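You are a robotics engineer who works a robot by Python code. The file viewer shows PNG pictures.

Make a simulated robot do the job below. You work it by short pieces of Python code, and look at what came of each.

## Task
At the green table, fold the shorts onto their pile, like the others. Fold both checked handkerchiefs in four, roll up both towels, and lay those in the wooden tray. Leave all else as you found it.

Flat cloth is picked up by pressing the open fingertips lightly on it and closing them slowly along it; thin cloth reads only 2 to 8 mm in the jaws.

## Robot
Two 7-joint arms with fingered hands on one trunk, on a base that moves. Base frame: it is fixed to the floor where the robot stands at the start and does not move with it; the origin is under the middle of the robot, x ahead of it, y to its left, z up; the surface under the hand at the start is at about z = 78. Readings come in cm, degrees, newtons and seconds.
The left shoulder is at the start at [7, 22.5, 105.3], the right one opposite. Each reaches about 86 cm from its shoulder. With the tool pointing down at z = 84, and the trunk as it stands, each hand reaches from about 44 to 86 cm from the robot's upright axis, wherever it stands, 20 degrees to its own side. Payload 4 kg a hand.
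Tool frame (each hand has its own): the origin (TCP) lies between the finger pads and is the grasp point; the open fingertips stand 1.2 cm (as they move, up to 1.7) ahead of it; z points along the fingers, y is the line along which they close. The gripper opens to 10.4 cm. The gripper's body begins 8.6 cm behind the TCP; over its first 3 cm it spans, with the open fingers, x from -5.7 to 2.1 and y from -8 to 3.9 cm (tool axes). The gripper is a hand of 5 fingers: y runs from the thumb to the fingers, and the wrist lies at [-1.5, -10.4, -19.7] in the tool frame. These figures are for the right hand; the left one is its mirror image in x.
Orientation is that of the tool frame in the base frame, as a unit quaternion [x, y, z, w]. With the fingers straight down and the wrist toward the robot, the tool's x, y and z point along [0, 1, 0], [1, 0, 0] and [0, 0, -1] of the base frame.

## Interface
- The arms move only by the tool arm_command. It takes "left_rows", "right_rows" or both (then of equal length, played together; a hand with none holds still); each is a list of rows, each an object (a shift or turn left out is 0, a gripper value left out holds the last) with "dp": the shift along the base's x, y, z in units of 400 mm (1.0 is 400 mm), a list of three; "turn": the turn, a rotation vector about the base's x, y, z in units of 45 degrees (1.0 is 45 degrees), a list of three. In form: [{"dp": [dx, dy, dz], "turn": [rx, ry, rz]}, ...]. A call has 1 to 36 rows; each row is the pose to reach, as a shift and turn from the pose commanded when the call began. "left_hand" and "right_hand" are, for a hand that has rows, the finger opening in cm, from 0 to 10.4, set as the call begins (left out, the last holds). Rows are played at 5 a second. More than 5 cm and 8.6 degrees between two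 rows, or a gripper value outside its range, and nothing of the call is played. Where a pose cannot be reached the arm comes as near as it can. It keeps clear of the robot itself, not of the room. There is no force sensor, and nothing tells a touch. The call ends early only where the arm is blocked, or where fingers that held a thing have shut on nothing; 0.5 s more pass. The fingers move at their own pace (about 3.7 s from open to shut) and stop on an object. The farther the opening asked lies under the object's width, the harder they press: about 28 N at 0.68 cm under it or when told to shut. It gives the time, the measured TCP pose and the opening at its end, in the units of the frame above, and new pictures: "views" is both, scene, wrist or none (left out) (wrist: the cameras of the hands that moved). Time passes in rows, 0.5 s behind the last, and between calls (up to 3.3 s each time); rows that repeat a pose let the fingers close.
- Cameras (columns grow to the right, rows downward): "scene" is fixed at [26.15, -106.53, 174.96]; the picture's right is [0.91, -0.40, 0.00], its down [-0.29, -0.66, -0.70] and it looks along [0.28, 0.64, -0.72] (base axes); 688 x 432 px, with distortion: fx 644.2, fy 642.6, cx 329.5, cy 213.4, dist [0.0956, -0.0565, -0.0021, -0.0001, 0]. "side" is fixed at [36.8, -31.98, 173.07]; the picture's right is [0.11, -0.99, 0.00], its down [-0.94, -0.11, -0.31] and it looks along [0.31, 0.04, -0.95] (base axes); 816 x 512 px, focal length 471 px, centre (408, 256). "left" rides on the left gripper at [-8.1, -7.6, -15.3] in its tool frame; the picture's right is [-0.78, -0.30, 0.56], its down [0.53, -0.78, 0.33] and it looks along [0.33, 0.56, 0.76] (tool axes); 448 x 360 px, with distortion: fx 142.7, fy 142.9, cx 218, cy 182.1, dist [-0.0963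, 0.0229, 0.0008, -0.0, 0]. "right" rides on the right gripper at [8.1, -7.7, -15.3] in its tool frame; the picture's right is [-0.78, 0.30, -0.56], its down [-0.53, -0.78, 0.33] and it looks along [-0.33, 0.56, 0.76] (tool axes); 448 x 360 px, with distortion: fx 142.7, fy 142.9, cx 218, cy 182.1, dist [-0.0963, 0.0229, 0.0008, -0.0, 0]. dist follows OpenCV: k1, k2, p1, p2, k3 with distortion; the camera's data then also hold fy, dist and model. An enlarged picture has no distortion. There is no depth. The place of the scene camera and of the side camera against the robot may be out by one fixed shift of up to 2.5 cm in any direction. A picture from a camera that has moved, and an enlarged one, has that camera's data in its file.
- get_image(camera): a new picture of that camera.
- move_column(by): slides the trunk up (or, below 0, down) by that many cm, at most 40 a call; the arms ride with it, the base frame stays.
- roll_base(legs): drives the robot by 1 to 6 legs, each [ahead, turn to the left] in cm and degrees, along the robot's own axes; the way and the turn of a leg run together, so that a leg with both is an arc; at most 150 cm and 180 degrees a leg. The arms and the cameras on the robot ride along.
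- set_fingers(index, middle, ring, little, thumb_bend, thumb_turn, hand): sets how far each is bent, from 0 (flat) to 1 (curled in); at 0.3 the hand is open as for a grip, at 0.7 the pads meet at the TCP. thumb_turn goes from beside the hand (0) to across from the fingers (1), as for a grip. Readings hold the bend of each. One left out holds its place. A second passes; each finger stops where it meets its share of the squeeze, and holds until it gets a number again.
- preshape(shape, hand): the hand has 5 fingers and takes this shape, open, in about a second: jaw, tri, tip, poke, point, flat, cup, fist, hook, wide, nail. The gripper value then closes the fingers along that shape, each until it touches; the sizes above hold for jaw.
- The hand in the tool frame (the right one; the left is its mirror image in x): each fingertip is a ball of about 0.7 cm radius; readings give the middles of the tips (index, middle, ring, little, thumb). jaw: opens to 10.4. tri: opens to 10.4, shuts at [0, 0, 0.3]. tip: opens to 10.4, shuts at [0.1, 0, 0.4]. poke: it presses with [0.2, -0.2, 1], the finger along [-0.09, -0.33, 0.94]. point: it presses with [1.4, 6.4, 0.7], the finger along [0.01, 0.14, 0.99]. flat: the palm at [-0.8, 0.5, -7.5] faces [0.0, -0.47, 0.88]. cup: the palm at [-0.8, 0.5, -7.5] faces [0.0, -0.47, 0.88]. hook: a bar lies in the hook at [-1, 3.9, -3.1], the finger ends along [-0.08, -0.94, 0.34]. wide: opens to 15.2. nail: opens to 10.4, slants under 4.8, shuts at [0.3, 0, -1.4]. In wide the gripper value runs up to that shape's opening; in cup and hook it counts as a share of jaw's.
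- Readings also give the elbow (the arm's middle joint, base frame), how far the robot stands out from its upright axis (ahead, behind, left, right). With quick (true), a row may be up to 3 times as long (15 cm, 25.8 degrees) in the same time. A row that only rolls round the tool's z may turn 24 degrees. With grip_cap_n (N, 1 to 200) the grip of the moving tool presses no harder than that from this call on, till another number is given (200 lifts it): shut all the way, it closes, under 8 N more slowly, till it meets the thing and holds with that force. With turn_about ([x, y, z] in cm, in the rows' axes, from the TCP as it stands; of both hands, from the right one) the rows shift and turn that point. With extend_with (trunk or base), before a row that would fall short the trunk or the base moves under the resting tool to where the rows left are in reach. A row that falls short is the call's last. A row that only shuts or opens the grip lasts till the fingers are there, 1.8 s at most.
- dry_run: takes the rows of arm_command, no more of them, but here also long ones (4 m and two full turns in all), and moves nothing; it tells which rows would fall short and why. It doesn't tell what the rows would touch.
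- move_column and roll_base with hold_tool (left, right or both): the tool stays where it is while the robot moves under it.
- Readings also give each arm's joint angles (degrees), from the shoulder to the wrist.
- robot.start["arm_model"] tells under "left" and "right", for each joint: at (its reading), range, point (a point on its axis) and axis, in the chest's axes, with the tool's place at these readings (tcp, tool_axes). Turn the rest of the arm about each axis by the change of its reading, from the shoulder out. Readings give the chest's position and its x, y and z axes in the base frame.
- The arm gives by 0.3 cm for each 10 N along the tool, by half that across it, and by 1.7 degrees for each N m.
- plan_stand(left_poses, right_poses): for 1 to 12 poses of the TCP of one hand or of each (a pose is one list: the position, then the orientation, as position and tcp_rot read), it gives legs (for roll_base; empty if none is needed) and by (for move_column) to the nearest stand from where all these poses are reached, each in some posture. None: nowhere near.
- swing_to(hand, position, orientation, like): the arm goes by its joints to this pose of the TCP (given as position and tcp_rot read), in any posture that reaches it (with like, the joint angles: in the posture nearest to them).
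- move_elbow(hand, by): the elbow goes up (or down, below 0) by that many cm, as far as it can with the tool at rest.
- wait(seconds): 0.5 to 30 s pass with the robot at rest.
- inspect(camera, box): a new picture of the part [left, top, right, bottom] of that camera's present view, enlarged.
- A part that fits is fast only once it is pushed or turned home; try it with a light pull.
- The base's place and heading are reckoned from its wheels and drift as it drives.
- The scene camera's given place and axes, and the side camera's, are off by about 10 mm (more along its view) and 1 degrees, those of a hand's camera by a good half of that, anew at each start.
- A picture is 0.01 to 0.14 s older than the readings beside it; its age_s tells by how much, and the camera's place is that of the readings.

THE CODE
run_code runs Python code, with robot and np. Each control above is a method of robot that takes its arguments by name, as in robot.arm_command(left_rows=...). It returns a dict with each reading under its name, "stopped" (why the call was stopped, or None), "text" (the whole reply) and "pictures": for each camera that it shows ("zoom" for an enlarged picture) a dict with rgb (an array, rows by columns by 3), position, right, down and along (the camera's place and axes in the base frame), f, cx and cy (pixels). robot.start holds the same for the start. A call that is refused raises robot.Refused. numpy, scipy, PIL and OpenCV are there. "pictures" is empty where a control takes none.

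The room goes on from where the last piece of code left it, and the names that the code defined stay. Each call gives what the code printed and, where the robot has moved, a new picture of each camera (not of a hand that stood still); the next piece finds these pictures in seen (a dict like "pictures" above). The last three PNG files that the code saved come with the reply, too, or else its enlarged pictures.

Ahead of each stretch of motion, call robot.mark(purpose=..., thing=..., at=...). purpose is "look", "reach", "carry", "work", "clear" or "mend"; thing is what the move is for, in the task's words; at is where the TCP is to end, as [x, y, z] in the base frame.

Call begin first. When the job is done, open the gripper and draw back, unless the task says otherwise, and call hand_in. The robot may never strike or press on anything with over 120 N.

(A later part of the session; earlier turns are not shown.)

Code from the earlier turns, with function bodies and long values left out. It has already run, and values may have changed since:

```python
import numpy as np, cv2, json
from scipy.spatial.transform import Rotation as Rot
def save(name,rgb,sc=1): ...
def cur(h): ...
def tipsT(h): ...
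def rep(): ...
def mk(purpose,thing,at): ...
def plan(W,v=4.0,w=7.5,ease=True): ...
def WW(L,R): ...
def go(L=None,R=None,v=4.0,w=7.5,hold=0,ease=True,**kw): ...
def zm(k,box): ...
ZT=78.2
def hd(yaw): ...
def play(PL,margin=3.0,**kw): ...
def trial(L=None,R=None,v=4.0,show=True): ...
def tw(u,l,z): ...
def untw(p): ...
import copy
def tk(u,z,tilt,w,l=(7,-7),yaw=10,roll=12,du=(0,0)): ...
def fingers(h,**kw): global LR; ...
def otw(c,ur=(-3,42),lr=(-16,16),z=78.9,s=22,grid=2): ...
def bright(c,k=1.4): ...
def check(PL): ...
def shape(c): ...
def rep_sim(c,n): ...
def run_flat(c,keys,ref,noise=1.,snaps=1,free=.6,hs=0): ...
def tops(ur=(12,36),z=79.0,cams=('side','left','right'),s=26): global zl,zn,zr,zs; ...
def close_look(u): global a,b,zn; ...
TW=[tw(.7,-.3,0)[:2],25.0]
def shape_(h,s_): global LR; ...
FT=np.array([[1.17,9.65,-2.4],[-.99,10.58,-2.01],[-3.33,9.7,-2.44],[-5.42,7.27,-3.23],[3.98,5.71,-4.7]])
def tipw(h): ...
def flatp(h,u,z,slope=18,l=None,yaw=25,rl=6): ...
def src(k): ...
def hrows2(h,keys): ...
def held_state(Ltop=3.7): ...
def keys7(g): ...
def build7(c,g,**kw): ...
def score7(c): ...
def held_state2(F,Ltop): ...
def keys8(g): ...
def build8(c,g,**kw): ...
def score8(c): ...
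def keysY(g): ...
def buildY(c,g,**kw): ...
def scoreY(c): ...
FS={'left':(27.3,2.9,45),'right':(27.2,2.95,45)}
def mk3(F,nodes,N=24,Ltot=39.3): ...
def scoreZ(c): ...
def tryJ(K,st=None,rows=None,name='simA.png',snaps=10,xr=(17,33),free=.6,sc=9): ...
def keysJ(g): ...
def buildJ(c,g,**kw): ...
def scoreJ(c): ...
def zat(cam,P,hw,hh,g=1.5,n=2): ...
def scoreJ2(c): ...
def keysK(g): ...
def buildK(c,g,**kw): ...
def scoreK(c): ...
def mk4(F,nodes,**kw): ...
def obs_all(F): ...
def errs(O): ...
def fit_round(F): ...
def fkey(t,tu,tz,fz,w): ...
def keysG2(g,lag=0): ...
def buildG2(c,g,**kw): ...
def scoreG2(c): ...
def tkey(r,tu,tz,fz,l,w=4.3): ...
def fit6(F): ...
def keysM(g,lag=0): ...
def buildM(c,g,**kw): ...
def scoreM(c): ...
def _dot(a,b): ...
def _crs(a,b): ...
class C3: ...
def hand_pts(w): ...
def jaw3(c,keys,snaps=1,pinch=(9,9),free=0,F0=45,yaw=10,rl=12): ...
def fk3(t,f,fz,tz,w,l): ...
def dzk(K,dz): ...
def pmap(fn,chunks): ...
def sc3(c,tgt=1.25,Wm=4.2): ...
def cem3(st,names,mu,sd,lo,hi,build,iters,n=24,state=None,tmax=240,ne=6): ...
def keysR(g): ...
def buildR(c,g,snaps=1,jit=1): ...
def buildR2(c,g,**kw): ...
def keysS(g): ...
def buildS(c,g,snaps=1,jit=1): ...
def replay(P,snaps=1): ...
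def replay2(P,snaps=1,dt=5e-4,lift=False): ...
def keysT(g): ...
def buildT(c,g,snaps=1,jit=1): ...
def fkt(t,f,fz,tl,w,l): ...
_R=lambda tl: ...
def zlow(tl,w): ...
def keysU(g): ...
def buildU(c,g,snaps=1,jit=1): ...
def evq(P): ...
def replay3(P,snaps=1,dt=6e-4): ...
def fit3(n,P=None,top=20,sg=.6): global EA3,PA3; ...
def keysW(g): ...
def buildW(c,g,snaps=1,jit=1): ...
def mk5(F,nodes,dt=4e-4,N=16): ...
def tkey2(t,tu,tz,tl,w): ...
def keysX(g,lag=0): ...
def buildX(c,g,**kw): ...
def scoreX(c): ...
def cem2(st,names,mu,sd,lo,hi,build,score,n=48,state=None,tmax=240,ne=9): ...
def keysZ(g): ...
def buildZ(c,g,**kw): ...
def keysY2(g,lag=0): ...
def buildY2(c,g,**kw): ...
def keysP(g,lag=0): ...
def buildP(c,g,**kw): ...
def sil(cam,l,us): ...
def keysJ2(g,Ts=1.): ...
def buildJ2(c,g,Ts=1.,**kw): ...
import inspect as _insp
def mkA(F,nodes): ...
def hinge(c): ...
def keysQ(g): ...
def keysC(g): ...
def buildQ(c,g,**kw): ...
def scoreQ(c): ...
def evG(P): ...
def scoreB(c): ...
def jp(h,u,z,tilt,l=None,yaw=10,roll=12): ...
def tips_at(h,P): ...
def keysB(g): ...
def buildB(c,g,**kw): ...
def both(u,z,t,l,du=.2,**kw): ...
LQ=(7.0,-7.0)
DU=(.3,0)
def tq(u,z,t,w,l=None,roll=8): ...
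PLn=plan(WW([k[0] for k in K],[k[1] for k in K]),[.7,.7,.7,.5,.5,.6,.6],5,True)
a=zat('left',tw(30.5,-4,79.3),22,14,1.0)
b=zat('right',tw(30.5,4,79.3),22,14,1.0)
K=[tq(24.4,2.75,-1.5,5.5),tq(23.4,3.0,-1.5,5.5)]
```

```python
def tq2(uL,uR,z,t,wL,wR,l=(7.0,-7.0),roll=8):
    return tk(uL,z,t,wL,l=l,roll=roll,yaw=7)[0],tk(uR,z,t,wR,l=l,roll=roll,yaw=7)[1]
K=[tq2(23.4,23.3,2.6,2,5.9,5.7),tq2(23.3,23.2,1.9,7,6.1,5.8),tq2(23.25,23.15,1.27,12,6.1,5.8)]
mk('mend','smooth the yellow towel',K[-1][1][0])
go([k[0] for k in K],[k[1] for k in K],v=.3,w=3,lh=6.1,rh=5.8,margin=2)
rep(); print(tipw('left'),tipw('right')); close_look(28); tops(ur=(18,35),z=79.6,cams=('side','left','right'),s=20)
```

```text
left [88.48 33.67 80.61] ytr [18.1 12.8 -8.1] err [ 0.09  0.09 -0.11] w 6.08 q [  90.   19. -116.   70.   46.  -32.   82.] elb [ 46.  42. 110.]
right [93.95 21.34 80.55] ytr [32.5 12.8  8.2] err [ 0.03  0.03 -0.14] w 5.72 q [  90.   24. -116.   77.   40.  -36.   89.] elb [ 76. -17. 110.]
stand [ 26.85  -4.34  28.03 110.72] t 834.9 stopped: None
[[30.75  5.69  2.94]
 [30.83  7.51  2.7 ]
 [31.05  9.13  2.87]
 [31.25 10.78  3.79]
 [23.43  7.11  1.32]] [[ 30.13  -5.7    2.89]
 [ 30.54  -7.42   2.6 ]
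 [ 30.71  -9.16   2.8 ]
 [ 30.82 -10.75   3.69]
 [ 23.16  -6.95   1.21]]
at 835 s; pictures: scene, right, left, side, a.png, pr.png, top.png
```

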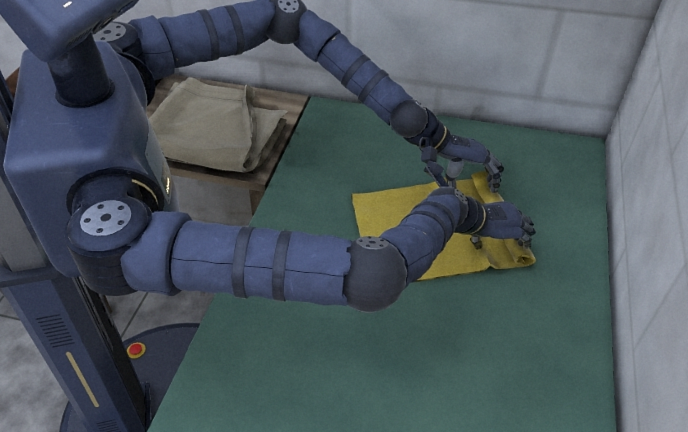

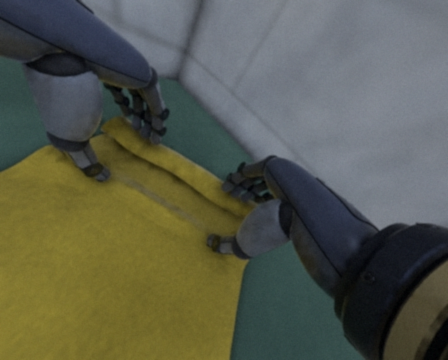

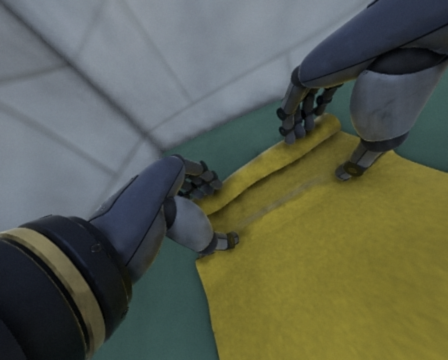

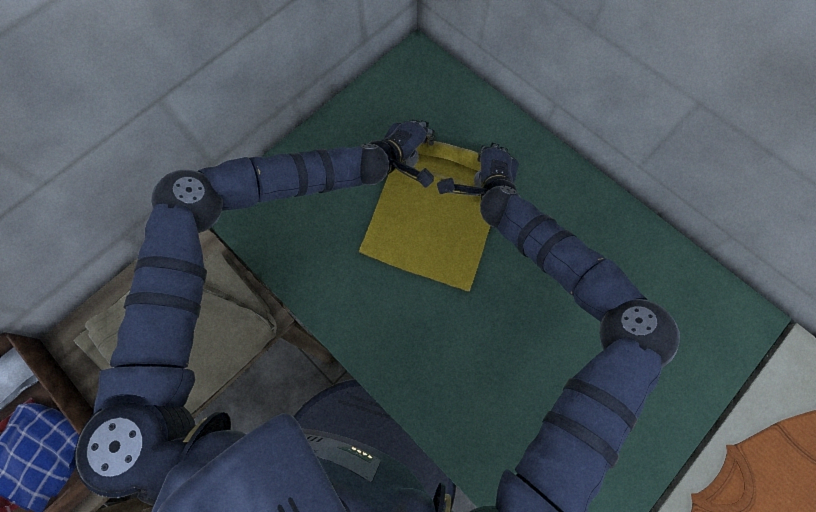

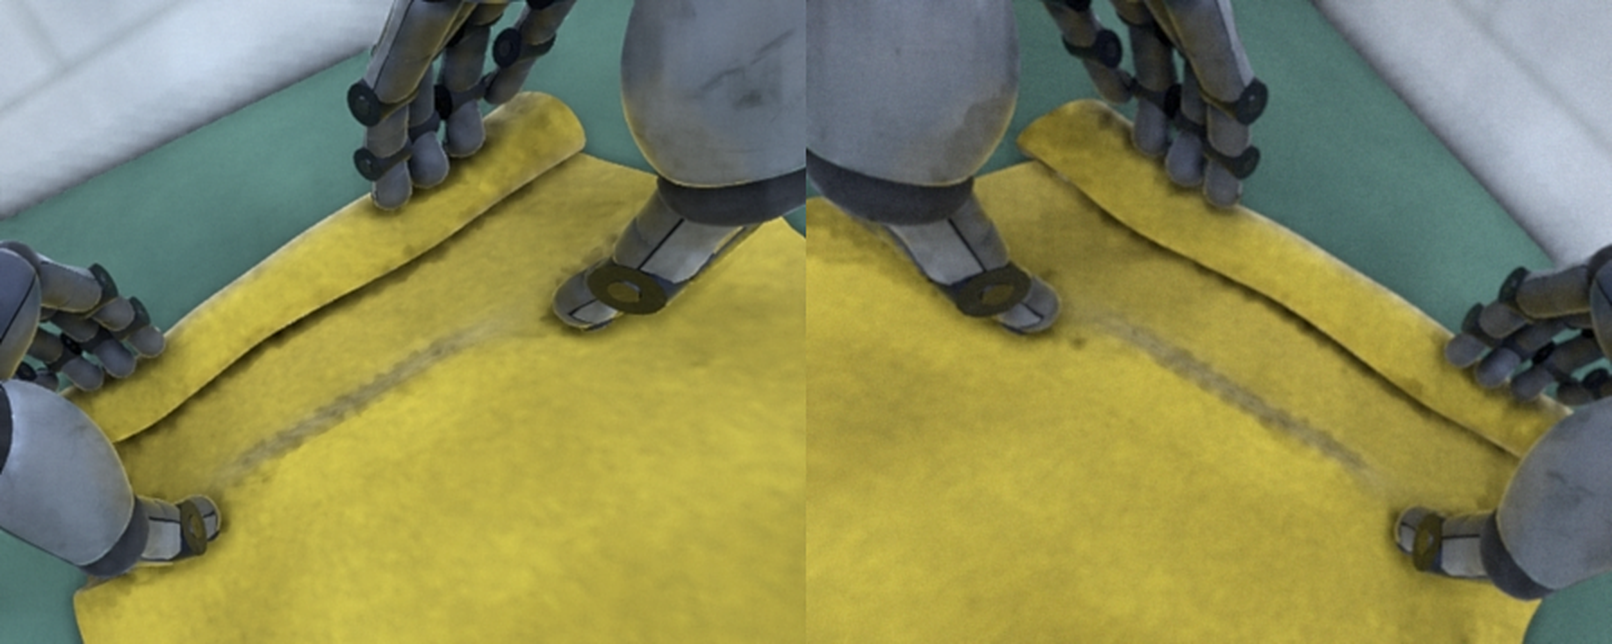

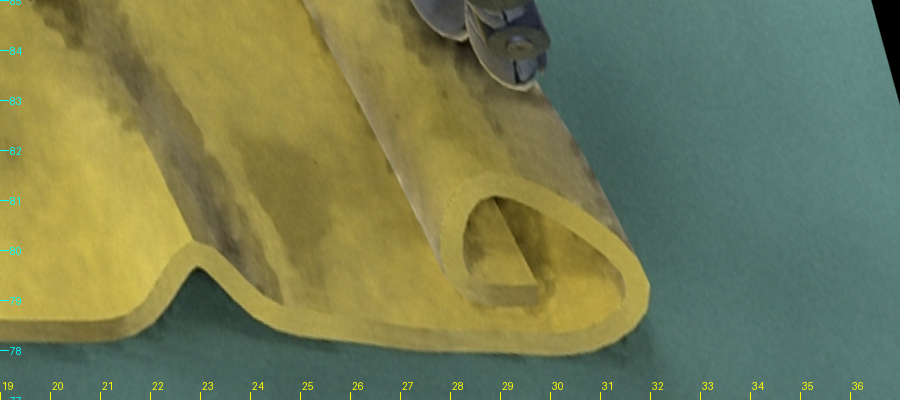

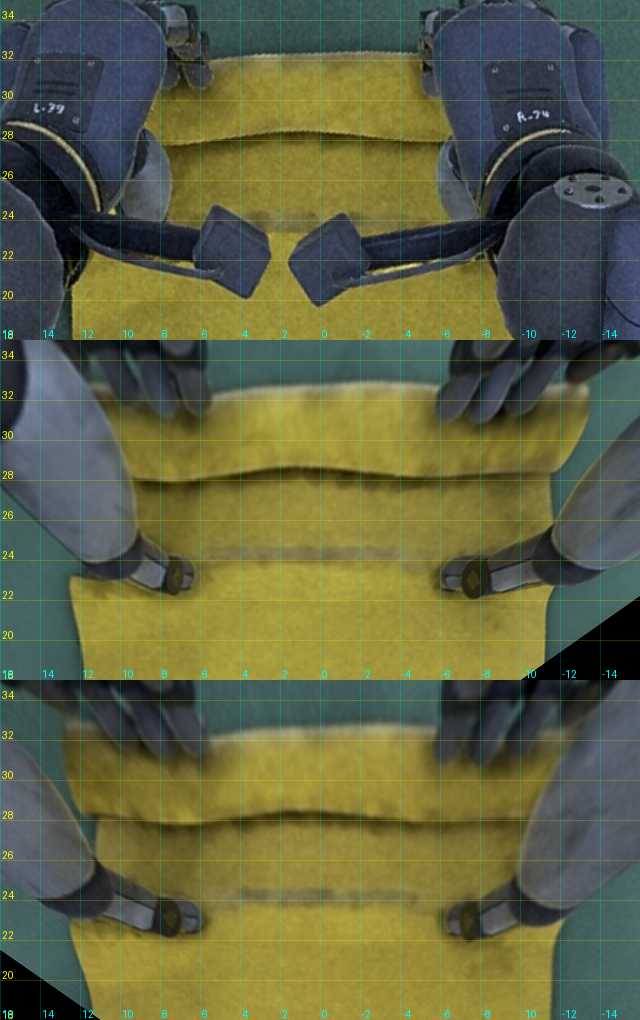

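```python
for h in ('right','left'): fingers(h,thumb_bend=.68)
print(tipw('left'),tipw('right'))
def about(h,i,ang,d=(0,0,0)):
    "tilt about tip i by ang degrees (hand's pitch up), then shift by towel-frame d"
    p,R=cur(h); q=tipsT(h)[i]; Q=Rot.from_rotvec(-hd(TW[1]+90)*np.radians(ang)).as_matrix()
    return (q+Q@(p-q)+d[0]*hd(TW[1])+d[1]*hd(TW[1]+90)+[0,0,d[2]],Q@R)
AN={}
for h in ('left','right'):
    AN[h]=min(np.arange(0,25,.25),key=lambda a:abs(tips_at(h,about(h,1,a))[4,2]-1.06)); print(h,AN[h],tips_at(h,about(h,1,AN[h])).tolist())
```

```text
[[30.75  5.69  2.97]
 [30.83  7.51  2.73]
 [31.05  9.13  2.9 ]
 [31.25 10.78  3.82]
 [25.95  6.6   1.96]] [[ 30.13  -5.71   2.92]
 [ 30.54  -7.43   2.63]
 [ 30.71  -9.17   2.83]
 [ 30.82 -10.76   3.72]
 [ 25.62  -6.46   1.75]]
left 10.75 [[30.71, 5.69, 2.95], [30.83, 7.51, 2.73], [31.02, 9.13, 2.93], [31.04, 10.78, 3.88], [26.18, 6.6, 1.06]]
right 8.0 [[30.09, -5.71, 2.86], [30.54, -7.43, 2.63], [30.68, -9.17, 2.85], [30.67, -10.76, 3.75], [25.79, -6.46, 1.07]]
at 837 s; pictures: scene, right, left, side
```

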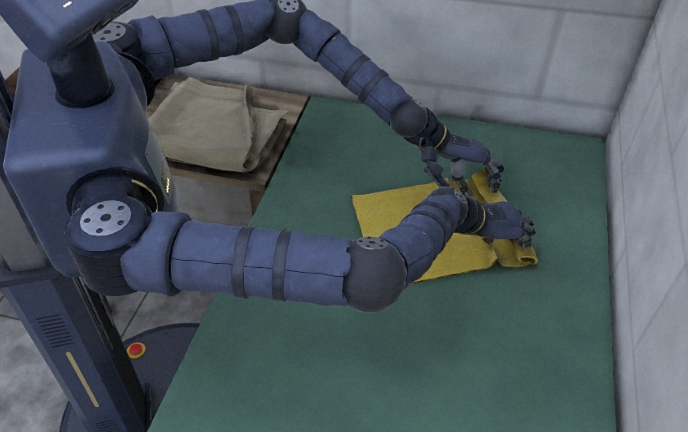

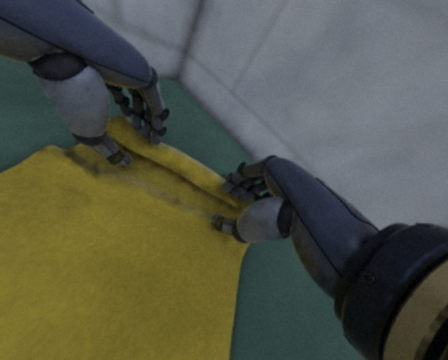

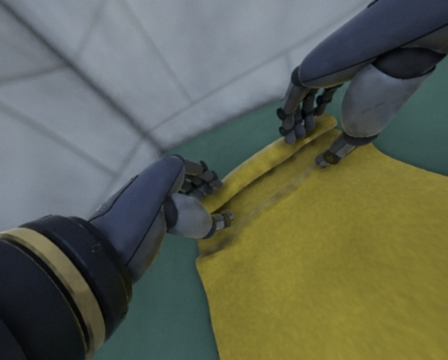

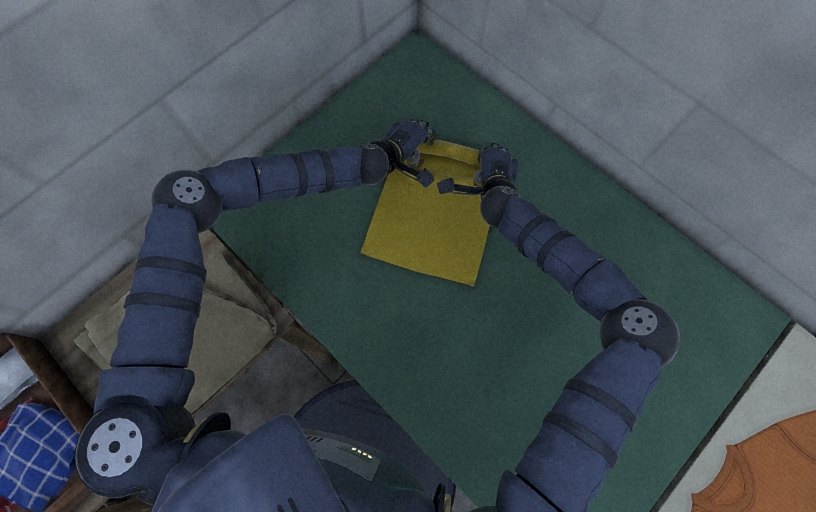

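```python
close_look(28); tops(ur=(18,35),z=79.6,cams=('left','right'),s=20)
zs=zm('side',[345,115,555,315]); save('b.png',otw(zs,ur=(-3,36),z=78.7,s=18),1)
```

```text
at 837 s; pictures: pr.png, top.png, b.png
```

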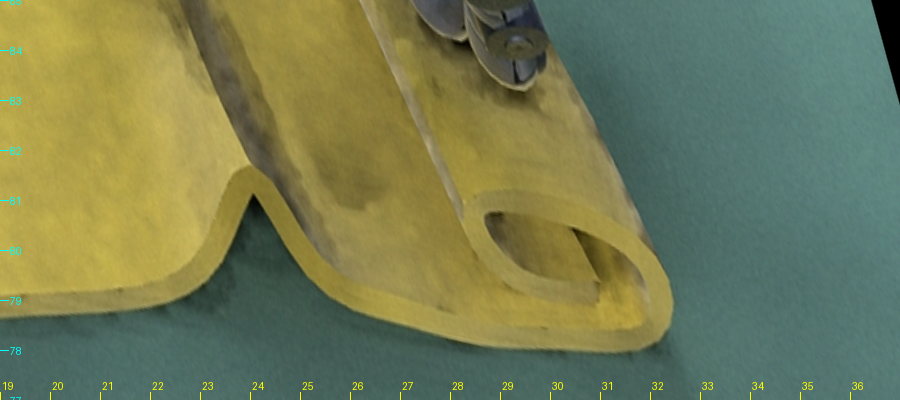

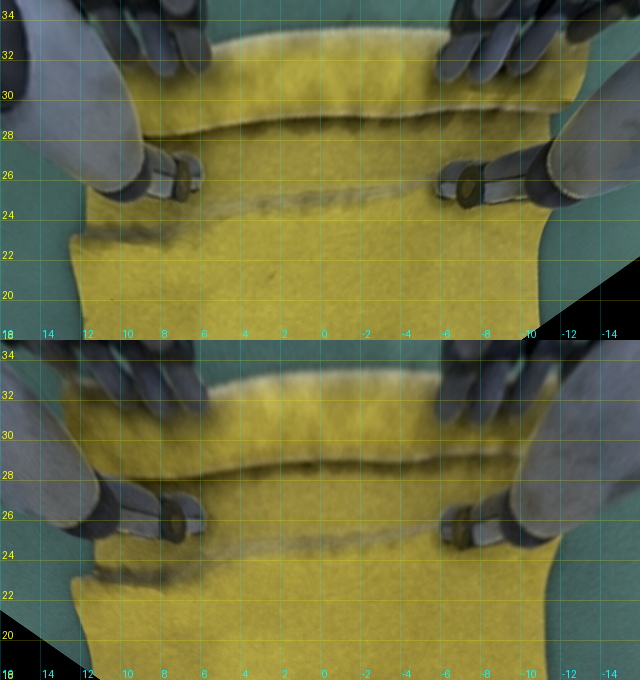

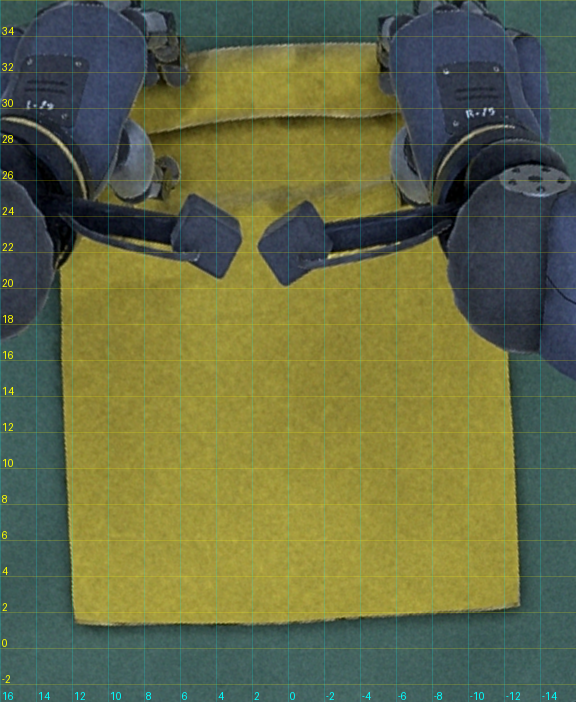

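```python
aR=min(np.arange(0,25,.25),key=lambda a:abs(tips_at('right',about('right',1,a))[4,2]-1.06))
Rk=[about('right',1,-7,(.1,0,.05)),about('right',1,-13,(.6,0,.1)),about('right',1,-8,(1.3,0,.1)),about('right',1,aR,(1.35,0,.05))]
Lk=[about('left',1,AN['left']*a,(0,0,0)) for a in (.1,.3,.6,1)]
Rp=about('right',1,aR,(2.75,0,.05)); Lp=about('left',1,AN['left'],(1.6,0,.05))
print(tips_at('right',Rk[-1]).tolist())
mk('mend','smooth the yellow towel',Rp[0])
go(Lk,Rk,v=.5,w=4.5,margin=2)
print(tipw('left')[[1,4]],tipw('right')[[1,4]])
go([Lp],[Rp],v=.3,margin=2)
rep(); print(tipw('left'),tipw('right')); close_look(29); zs=zm('side',[345,115,555,315]); save('b.png',otw(zs,ur=(-3,38),z=78.7,s=18),1)
```

```text
[[31.44, -5.71, 2.91], [31.89, -7.43, 2.68], [32.03, -9.17, 2.9], [32.02, -10.76, 3.8], [27.14, -6.46, 1.12]]
[[30.78  7.57  2.73]
 [26.11  6.64  1.09]] [[31.9  -7.44  2.65]
 [27.17 -6.39  1.06]]
left [89.95 34.41 79.92] ytr [16.7 23.3 -6.9] err [ 0.02  0.1  -0.12] w 3.35 q [  82.   20. -110.   71.   19.  -33.   96.] elb [ 46.  42. 106.]
right [96.54 22.51 80.05] ytr [33.4 20.8  7.4] err [ 0.08 -0.   -0.15] w 3.24 q [  88.   22. -117.   72.   24.  -34.  101.] elb [ 76. -16. 109.]
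stand [ 26.83  -4.35  28.03 110.72] t 840.6 stopped: None
[[32.24  5.73  2.93]
 [32.36  7.56  2.69]
 [32.55  9.17  2.89]
 [32.58 10.83  3.82]
 [27.7   6.64  1.05]] [[ 32.86  -5.75   2.86]
 [ 33.31  -7.48   2.62]
 [ 33.45  -9.22   2.84]
 [ 33.43 -10.82   3.73]
 [ 28.58  -6.43   1.04]]
at 841 s; pictures: scene, right, left, side, a.png, pr.png, b.png
```

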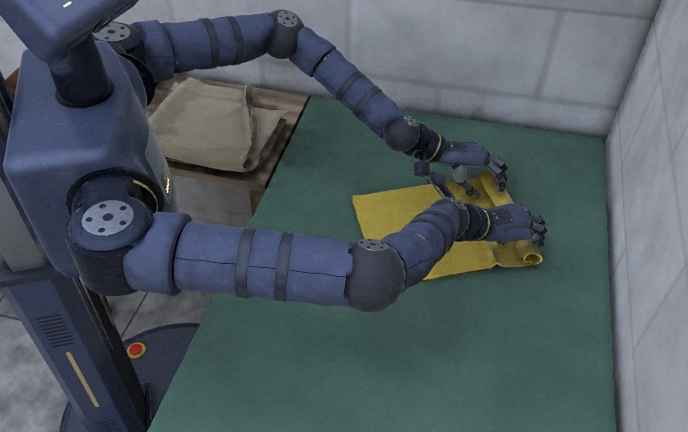

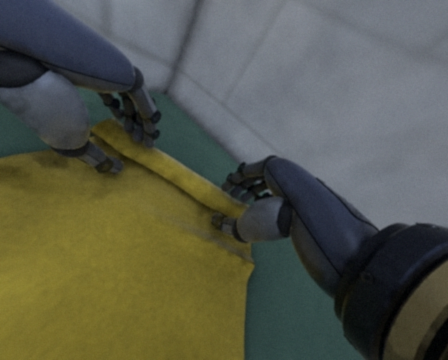

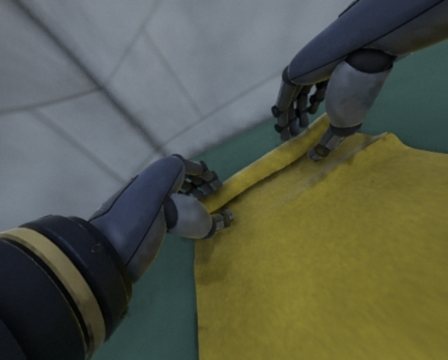

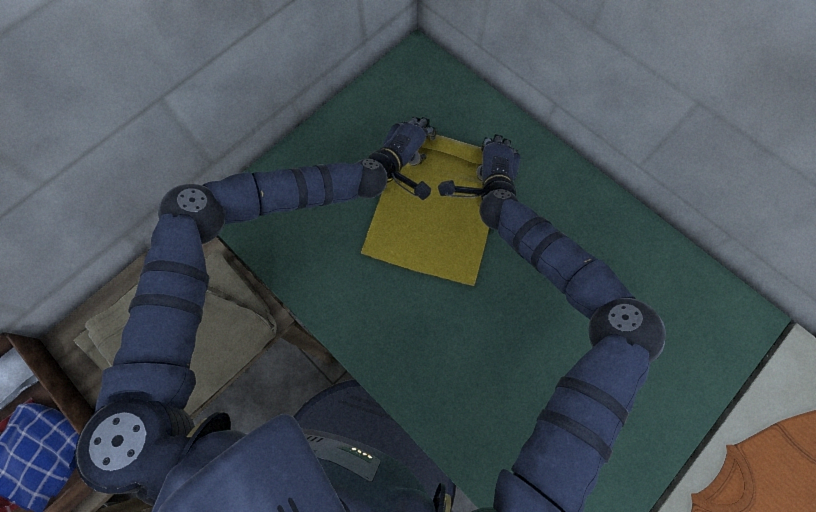

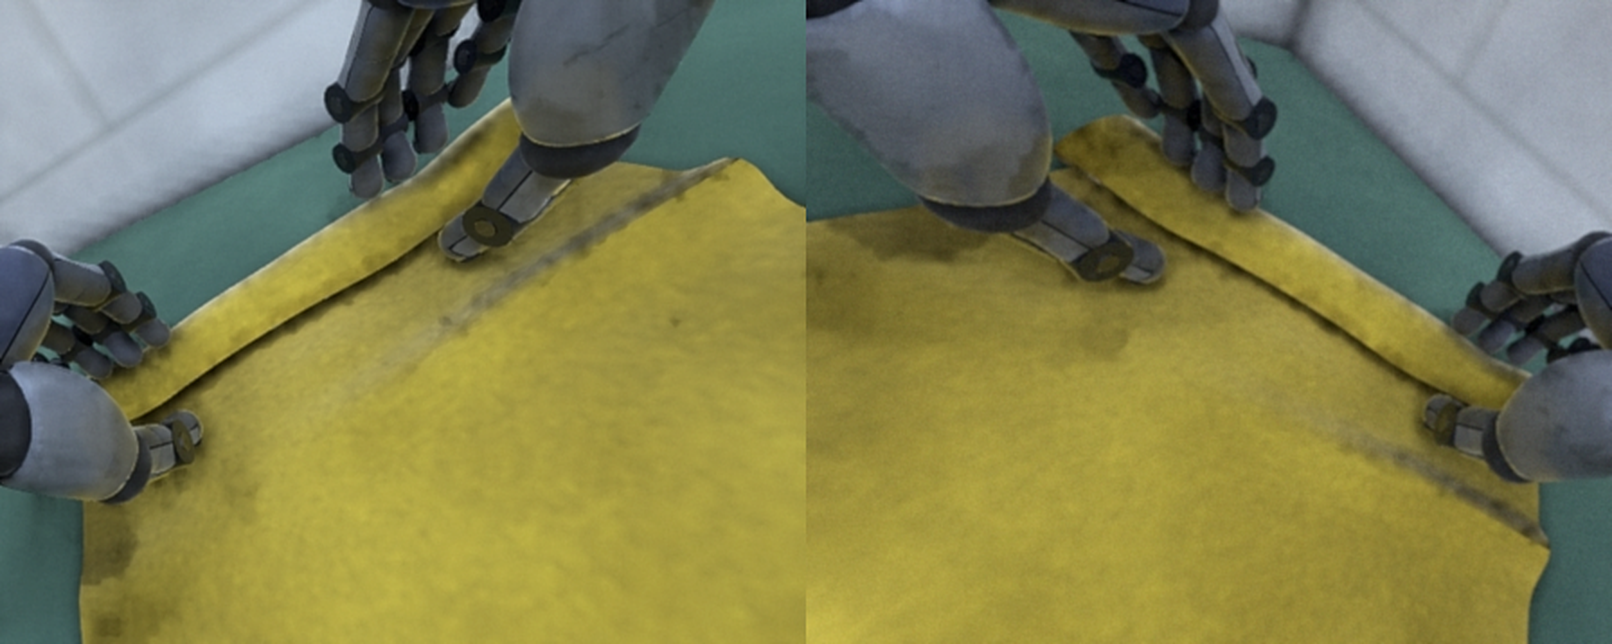

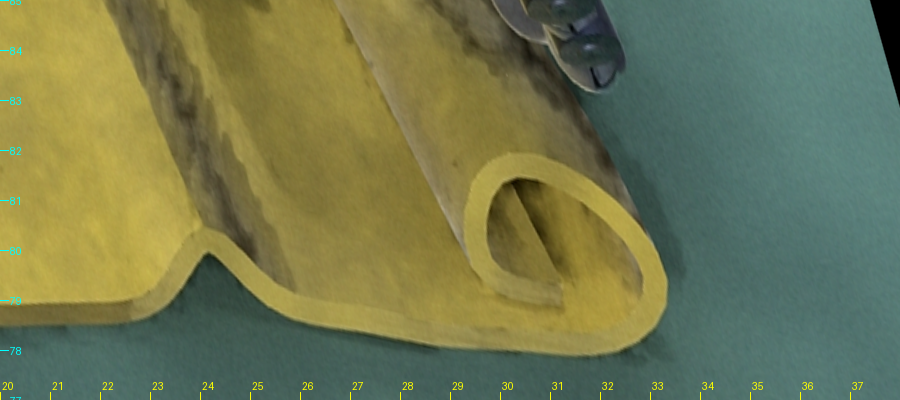

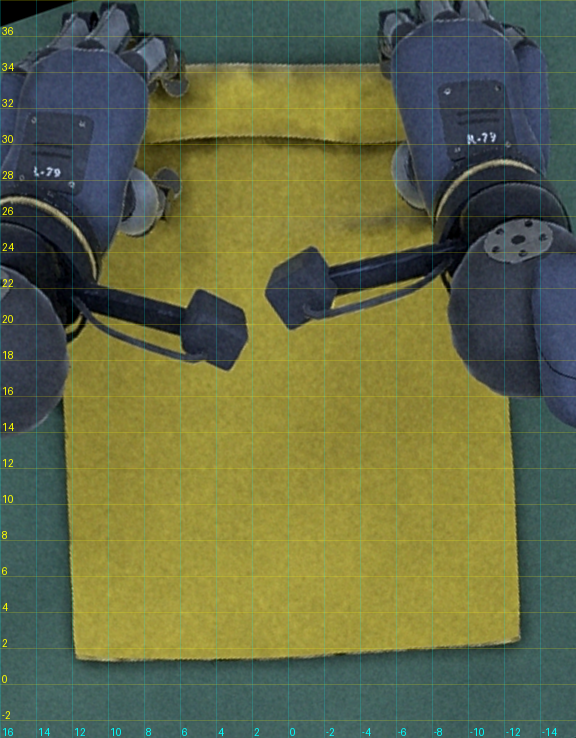

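```python
Rk=[about('right',1,2.2,(0,0,0)),about('right',1,2.2,(1.3,0,0))]
go(R=Rk,v=.25,w=2,margin=2)
rep(); print(tipw('right')); close_look(29); zs=zm('side',[345,115,555,315]); save('b.png',otw(zs,ur=(-3,38),z=78.7,s=18),1)
```

```text
left [89.96 34.37 79.93] ytr [16.7 23.3 -6.9] err [ 0.02  0.07 -0.11] w 3.35 q [  82.   20. -110.   71.   19.  -33.   96.] elb [ 46.  42. 106.]
right [97.74 23.04 79.98] ytr [33.7 23.2  7. ] err [ 0.08 -0.03 -0.07] w 3.24 q [  87.   21. -118.   69.   20.  -33.  104.] elb [ 76. -15. 108.]
stand [ 26.83  -4.36  28.03 110.74] t 842.7 stopped: None
[[ 34.13  -5.78   2.93]
 [ 34.59  -7.51   2.71]
 [ 34.72  -9.25   2.93]
 [ 34.66 -10.84   3.82]
 [ 29.93  -6.46   0.93]]
at 843 s; pictures: scene, right, side, a.png, pr.png, b.png
```

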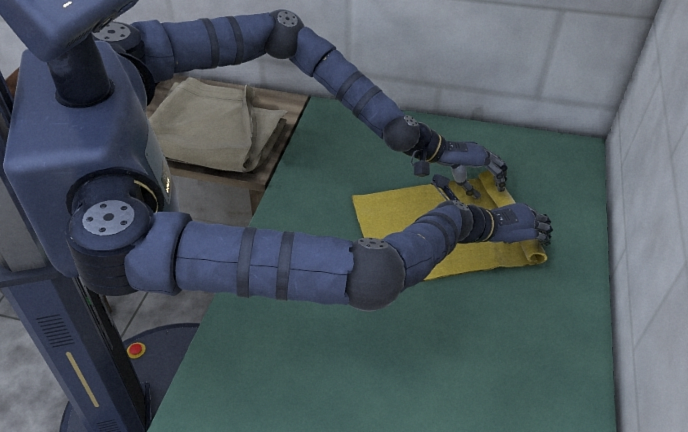

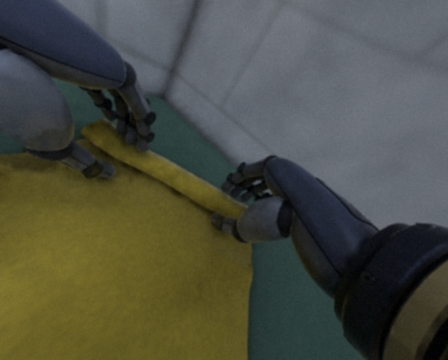

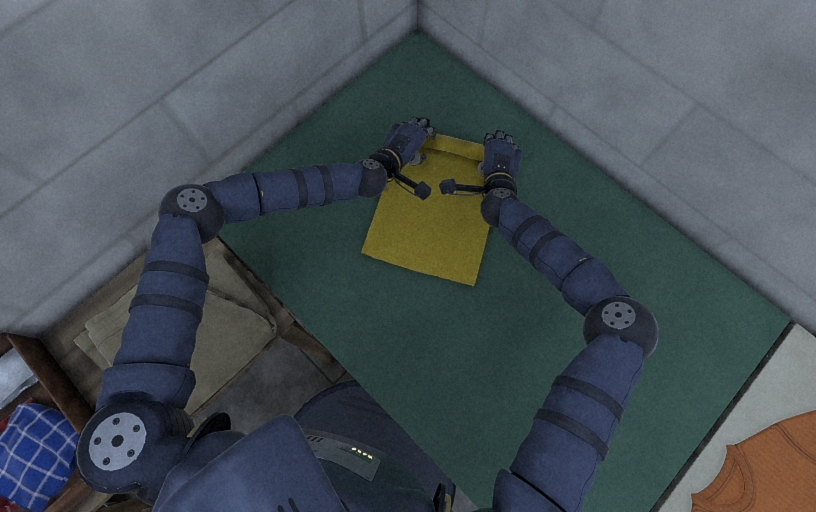

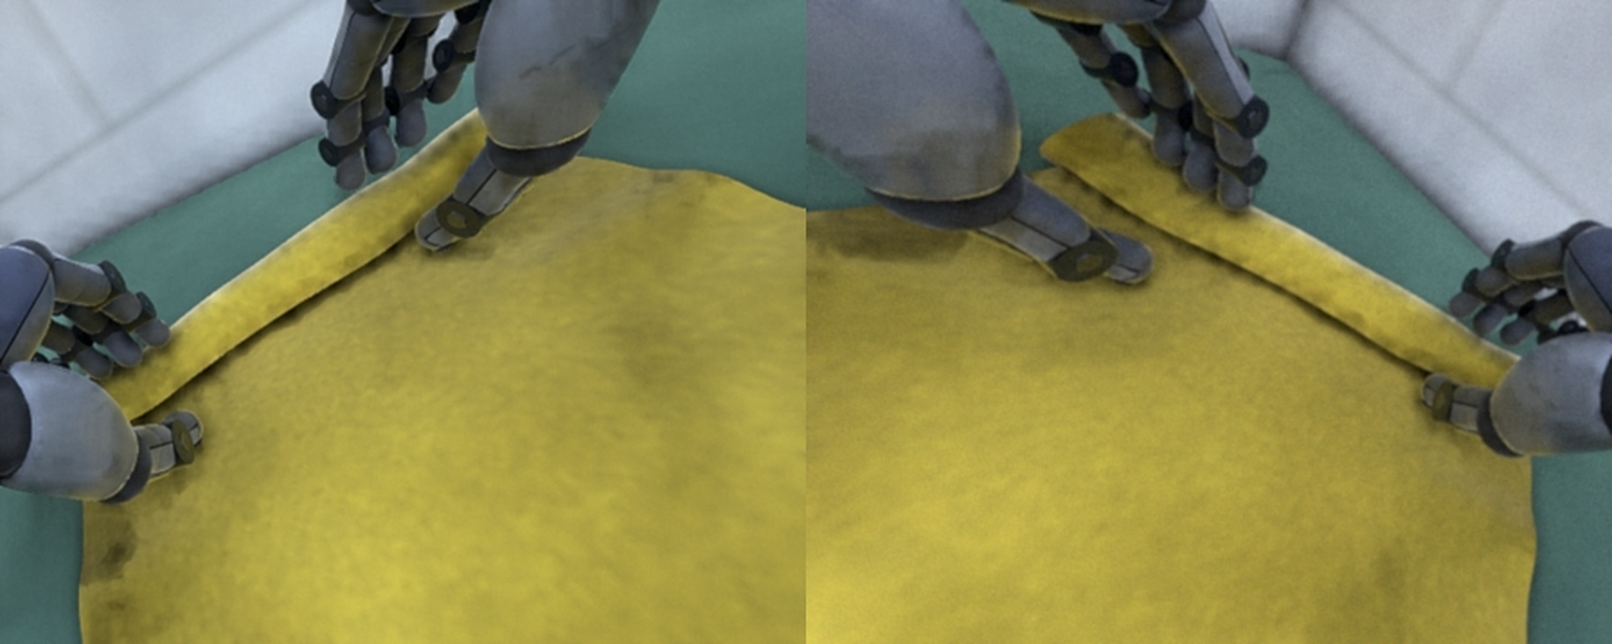

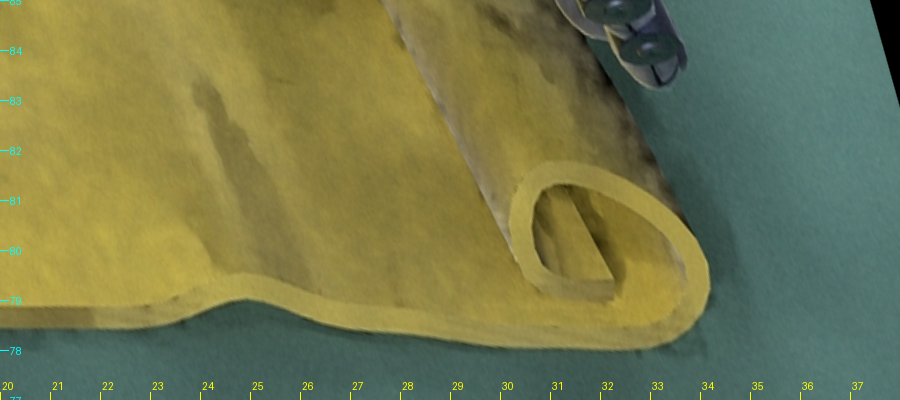

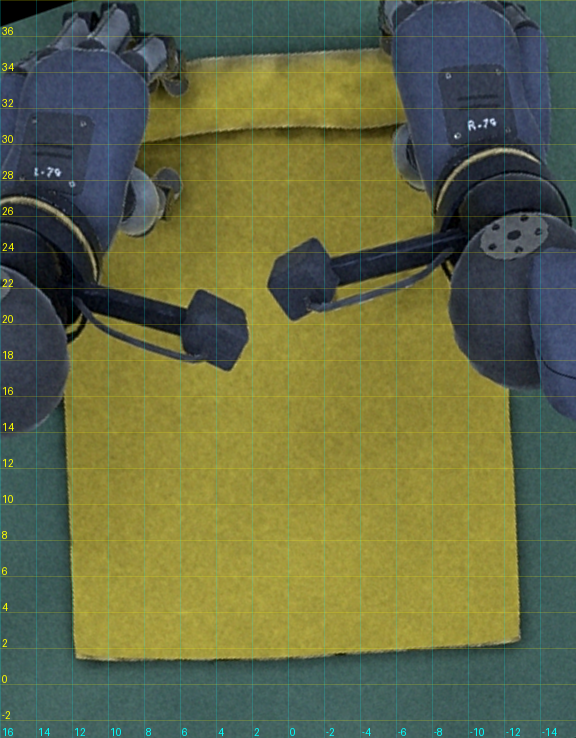

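```python
TW[0],TW[1]=tw(.8,-.5,0)[:2],TW[1]+2.2
tops(ur=(26,37),z=79.7,cams=('side','left','right'),s=24)
NL=[[(31.6,.68),(30.0,.72),(29.8,2.3),(31.4,2.6),(33.0,2.2),(33.65,.7),(32.1,.225)],
    [(31.7,.68),(30.1,.72),(30.3,2.3),(31.9,2.5),(33.4,1.8),(33.3,.225)],
    [(31.5,.68),(29.95,1.2),(30.9,2.5),(32.5,2.5),(33.7,1.35),(32.5,.225)]]
FQ3=np.array([[2.15,.7,1.1,.5,.4,1,9],[2.3,1.,.8,.45,.4,1,9],[2.2,.75,1.3,.3,.45,.5,9],[2.3,.6,1.1,.25,.45,0,1.2]])
def cat(cs):
    d=copy.copy(cs[0]); d.log=[]; d.nb=sum(c.nb for c in cs); d.capold=None
    for k,v in cs[0].__dict__.items():
        if isinstance(v,np.ndarray) and v.shape[:1]==(cs[0].nb,) and k!='ok': setattr(d,k,np.concatenate([getattr(c,k) for c in cs]))
    return d
cs_=[]
for nd in NL:
    c=mk5(FQ3,nd,N=15); c.tf=c.tf+c.kf*np.sign(c.tf)*.7*(np.abs(c.tf)>.3); c.run(.5,None,1); cs_.append(c)
stL=cat(cs_); stL.x00=stL.x[:,0].real.copy(); print(np.round(np.array(shape(stL))[[0,2,3,4]],1))
NZ=['u0','z0','s0','d1','z1','s1','d2','z2','s2','d3','z3','s3','d4','z4','s4']
def buildL(c,g,**kw): c.capold=None; run_flat(c,keysZ(g),shape(c)[3],noise=kw.pop('noise',1.),free=0,**kw)
cand={'white':[1.9,1.55,28,2.4,2.1,38,1.55,2.65,41.5,1.55,3.2,45,3.1,3.4,40],'cemB':[2.5,1.05,31,1.85,.95,48.5,1.8,2.2,49,3.2,3.75,49,3.2,3.5,43],'old':[1.6,.9,32,1.55,.87,50,1.85,2.2,51,3.2,3.6,50,3.6,3.1,47]}
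for k,v in cand.items():
    c=rep_sim(stL,2); buildL(c,dict(zip(NZ,v))); print(k,shape(c)[0].round().astype(int),scoreX(c).mean().round(2))
SL=cem2(stL,NZ,cand['cemB'],[.4,.25,4,.3,.3,4,.3,.35,4,.4,.3,3,.4,.3,3],[-2,.85,20,.5,.85,20,.5,.85,20,1,1.5,22,1,2,22],[4,4.6,50,4,4.5,50,4,4.5,50,4,4.5,50,4,4.2,50],buildL,scoreX,n=32,tmax=80,ne=7)
c=rep_sim(stL,1); buildL(c,dict(zip(NZ,SL['mu'])),snaps=10); print(scoreX(c).round(2)); c.draw('simA.png',xr=(21,37),h=6,sc=9)
```

```text
[[359.4 359.3 358.9 358.8 359.7 359.5 222.6 246.9 350.7 300.1 222.  251.7]
 [ 29.7  29.7  29.7  29.6  29.9  29.9  31.6  31.5  29.7  30.4  30.6  30.6]
 [ 33.9  33.9  33.9  33.9  33.6  33.6  36.1  35.5  33.9  34.3  35.2  34.5]
 [  2.8   2.8   2.9   2.9   2.7   2.8   2.7   3.    2.6   3.1   2.7   2.9]]
white [381 361 456 387 389 367 359 374 406 377 359 344 377 367 465 418 391 364 359 361 410 379 357 326] -0.05
cemB [504 525 522 547 525 503 361 388 360 485 371 405 520 510 525 540 530 380 367 380 375 341 371 427] 0.46
old [528 360 542 560 406 382 180 198 512 324 180 201 518 385 538 562 396 362 181 361 512 327 361 362] -0.16
0.49/0.49/0.02 0.38/0.49/0.11 0.47/0.54/0.19 0.61/0.61/0.23 0.56/0.58/0.26 0.60/0.65/0.30 0.65/0.65/0.38 0.64/0.64/0.37 0.68/0.68/0.37 0.68/0.68/0.30 0.64/0.70/0.42 0.65/0.68/0.43 0.56/0.69/0.40 0.67/0.73/0.47 0.67/0.69/0.53 0.64/0.69/0.53 0.62/0.70/0.51 0.53/0.71/0.54 0.75/0.75/0.55 0.61/0.73/0.55 0.58/0.69/0.57 0.71/0.75/0.57 0.60/0.70/0.53 0.67/0.71/0.58 0.68/0.73/0.58 
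{'u0': 2.84, 'z0': 1.11, 's0': 29.57, 'd1': 2.08, 'z1': 0.93, 's1': 49.03, 'd2': 2.12, 'z2': 2.49, 's2': 49.53, 'd3': 3.31, 'z3': 3.82, 's3': 48.86, 'd4': 3.7, 'z4': 3.51, 's4': 47.85}
[ 0.81  1.02  1.02  1.05  0.94  1.15 -0.02  0.39  1.06  0.98 -0.18  0.59]
at 843 s; pictures: top.png, simA.png
```

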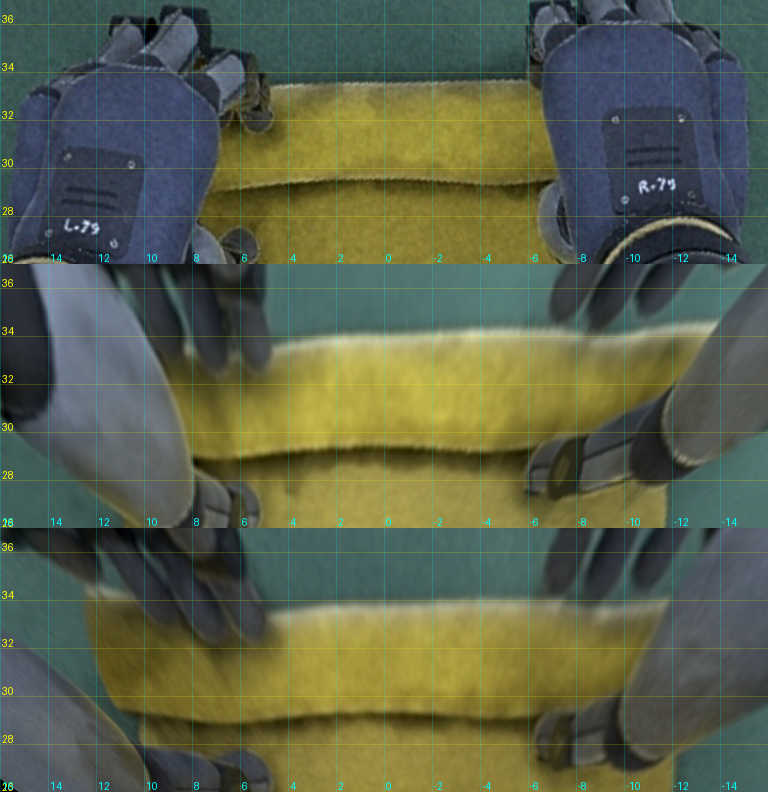

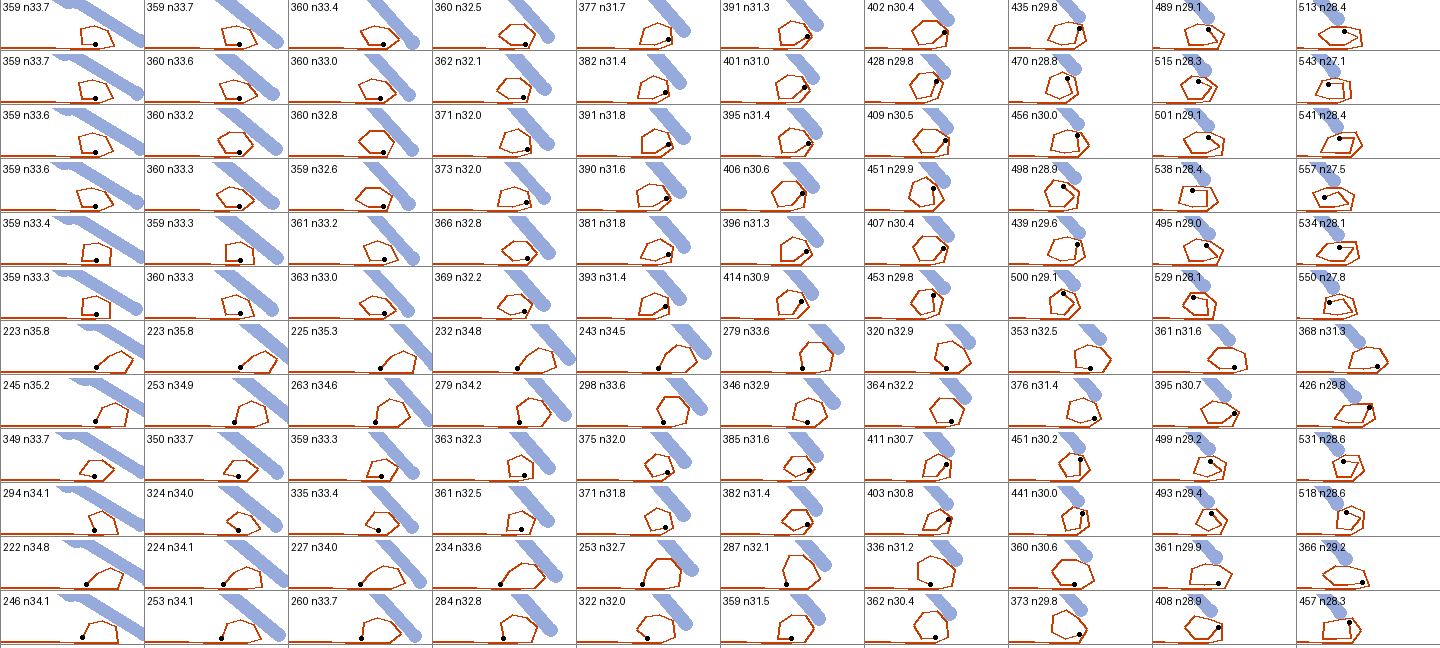

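```python
HL={'left':6.1,'right':-6.1}
def fp(h,k,rl=None): return flatp(h,k[0],k[1],k[2],l=HL[h],rl=RLF if rl is None else rl)
RLF=2
def ftips(h,P):
    F_=FT*[1 if h=='right' else -1,1,1]; return np.array([untw(P[0]+P[1]@q)-[0,0,ZT] for q in F_]).round(2)
def gap(h,k,rl):
    "how far each finger's line stands toward the roll, against the model's line"
    t=ftips(h,fp(h,k,rl)); s=np.radians(k[2]); n=np.array([-np.sin(s),-np.cos(s)]); d=np.array([-np.cos(s),np.sin(s)])
    rel=t[:,[0,2]]-np.array(k[:2]); return (rel@n).round(2),(rel@d).round(2),t[:,1],t[:,2]
for rl in (0,2,6):
    for k in ((36.4,1.1,30),(34.4,.95,49)): print(rl,k,*gap('right',k,rl))
RR={'left':33.35,'right':33.6}
def SK(h): R_=RR[h]; return [(R_+2.9,1.2,30),(R_+1.8,1.05,40),(R_+.76,1.0,48),(R_-1.36,2.45,49),(R_-4.67,3.75,48.5),(R_-8.2,3.5,47)]
trial([fp('left',(36.8,5.5,28))]+[fp('left',k) for k in SK('left')],[fp('right',(37,5.5,28))]+[fp('right',k) for k in SK('right')],v=1.5)
```

```text
0 (36.4, 1.1, 30) [ 0.16 -0.1   0.1   0.97  0.77] [ 1.86  0.06 -0.06  1.24  7.14] [ -3.29  -4.84  -7.36 -10.27  -2.66] [1.89 1.22 0.99 0.88 4.  ]
0 (34.4, 0.95, 49) [ 0.16 -0.11  0.1   0.97  0.78] [ 1.86  0.06 -0.06  1.24  7.14] [ -3.29  -4.84  -7.36 -10.27  -2.66] [2.25 1.07 0.84 1.25 5.83]
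2 (36.4, 1.1, 30) [ 0.27 -0.07  0.06  0.86  0.99] [ 1.85  0.06 -0.06  1.23  7.13] [ -3.3   -4.84  -7.37 -10.3   -2.68] [1.79 1.19 1.02 0.97 3.81]
2 (34.4, 0.95, 49) [ 0.27 -0.07  0.05  0.86  0.99] [ 1.85  0.06 -0.06  1.22  7.13] [ -3.3   -4.84  -7.37 -10.3   -2.68] [2.17 1.04 0.87 1.31 5.68]
6 (36.4, 1.1, 30) [ 0.51  0.02 -0.02  0.62  1.41] [ 1.84  0.07 -0.06  1.2   7.1 ] [ -3.32  -4.83  -7.37 -10.35  -2.76] [1.58 1.12 1.09 1.16 3.43]
6 (34.4, 0.95, 49) [ 0.5   0.02 -0.03  0.62  1.41] [ 1.84  0.07 -0.06  1.2   7.1 ] [ -3.32  -4.83  -7.37 -10.35  -2.76] [2.01 0.99 0.92 1.45 5.38]
16 rows: every row is in reach
    left [ 116.   11. -147.   87.  -12.    7.  172.] [ 47.  37. 124.] (np.float64(9.7), 'cam/green', 5)
    right [ 116.   15. -147.   88.  -16.    7.  172.] [ 73. -14. 123.] (np.float64(9.7), 'cam/green', 5)
at 843 s; pictures: scene, side
```

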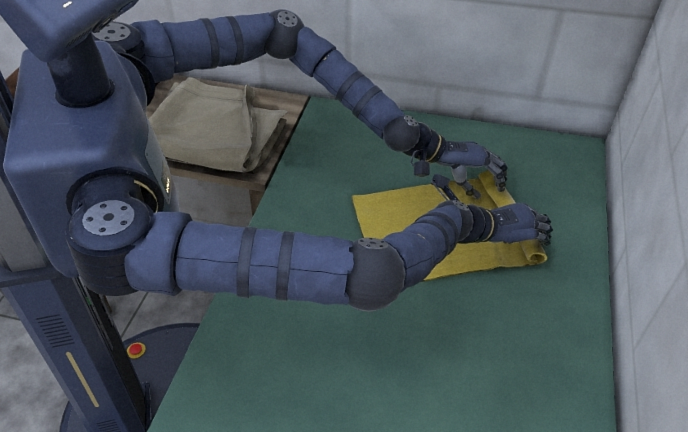

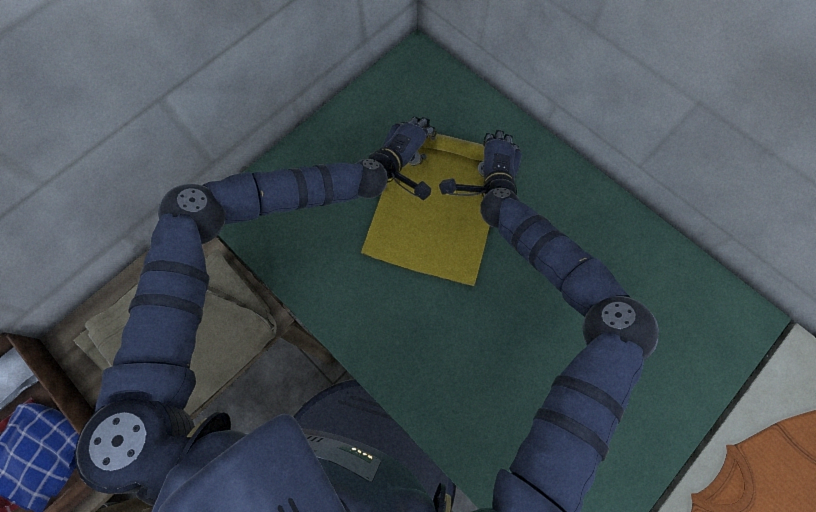

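```python
RLF=3
mk('work','roll up the yellow towel',fp('right',(36.6,1.2,30))[0])
go(R=[about('right',1,-4,(0,0,.15)),about('right',1,-6,(-.6,0,.9)),about('right',1,-8,(-1.2,0,3.4))],v=[.4,.7,1.3],w=4,margin=2)
shape_('right','flat'); print(tipw('right'))
go(R=[fp('right',(37.6,5.5,26)),fp('right',(37.7,2.4,29)),fp('right',(36.9,1.25,30))],v=[2.2,1.3,.6],margin=2); FS['right']=(36.9,1.25,30)
rep(); print(tipw('right')); close_look(31); tops(ur=(26,38),z=79.7,cams=('side','left','right'),s=22)
```

```text
[[ 36.84  -6.25  10.41]
 [ 38.28  -8.23   9.89]
 [ 37.38 -10.56   9.68]
 [ 35.04 -12.87   9.84]
 [ 32.12  -3.32  12.05]]
left [89.98 34.39 79.91] ytr [16.7 23.3 -6.9] err [ 0.04  0.09 -0.13] w 3.31 q [  82.   20. -109.   71.   19.  -33.   96.] elb [ 46.  42. 106.]
right [95.29 21.84 75.68] ytr [51.  10.8  9.8] err [ 0.08 -0.02 -0.13] w 9.61 q [  95.   13. -146.   59.   29.    3.  112.] elb [ 75. -11. 112.]
stand [ 26.84  -4.33  28.03 110.72] t 847.4 stopped: None
[[ 35.09  -3.36   1.88]
 [ 36.99  -4.91   1.22]
 [ 37.04  -7.37   1.08]
 [ 35.8  -10.36   1.38]
 [ 30.21  -2.8    3.75]]
at 847 s; pictures: scene, right, side, a.png, pr.png, top.png
```

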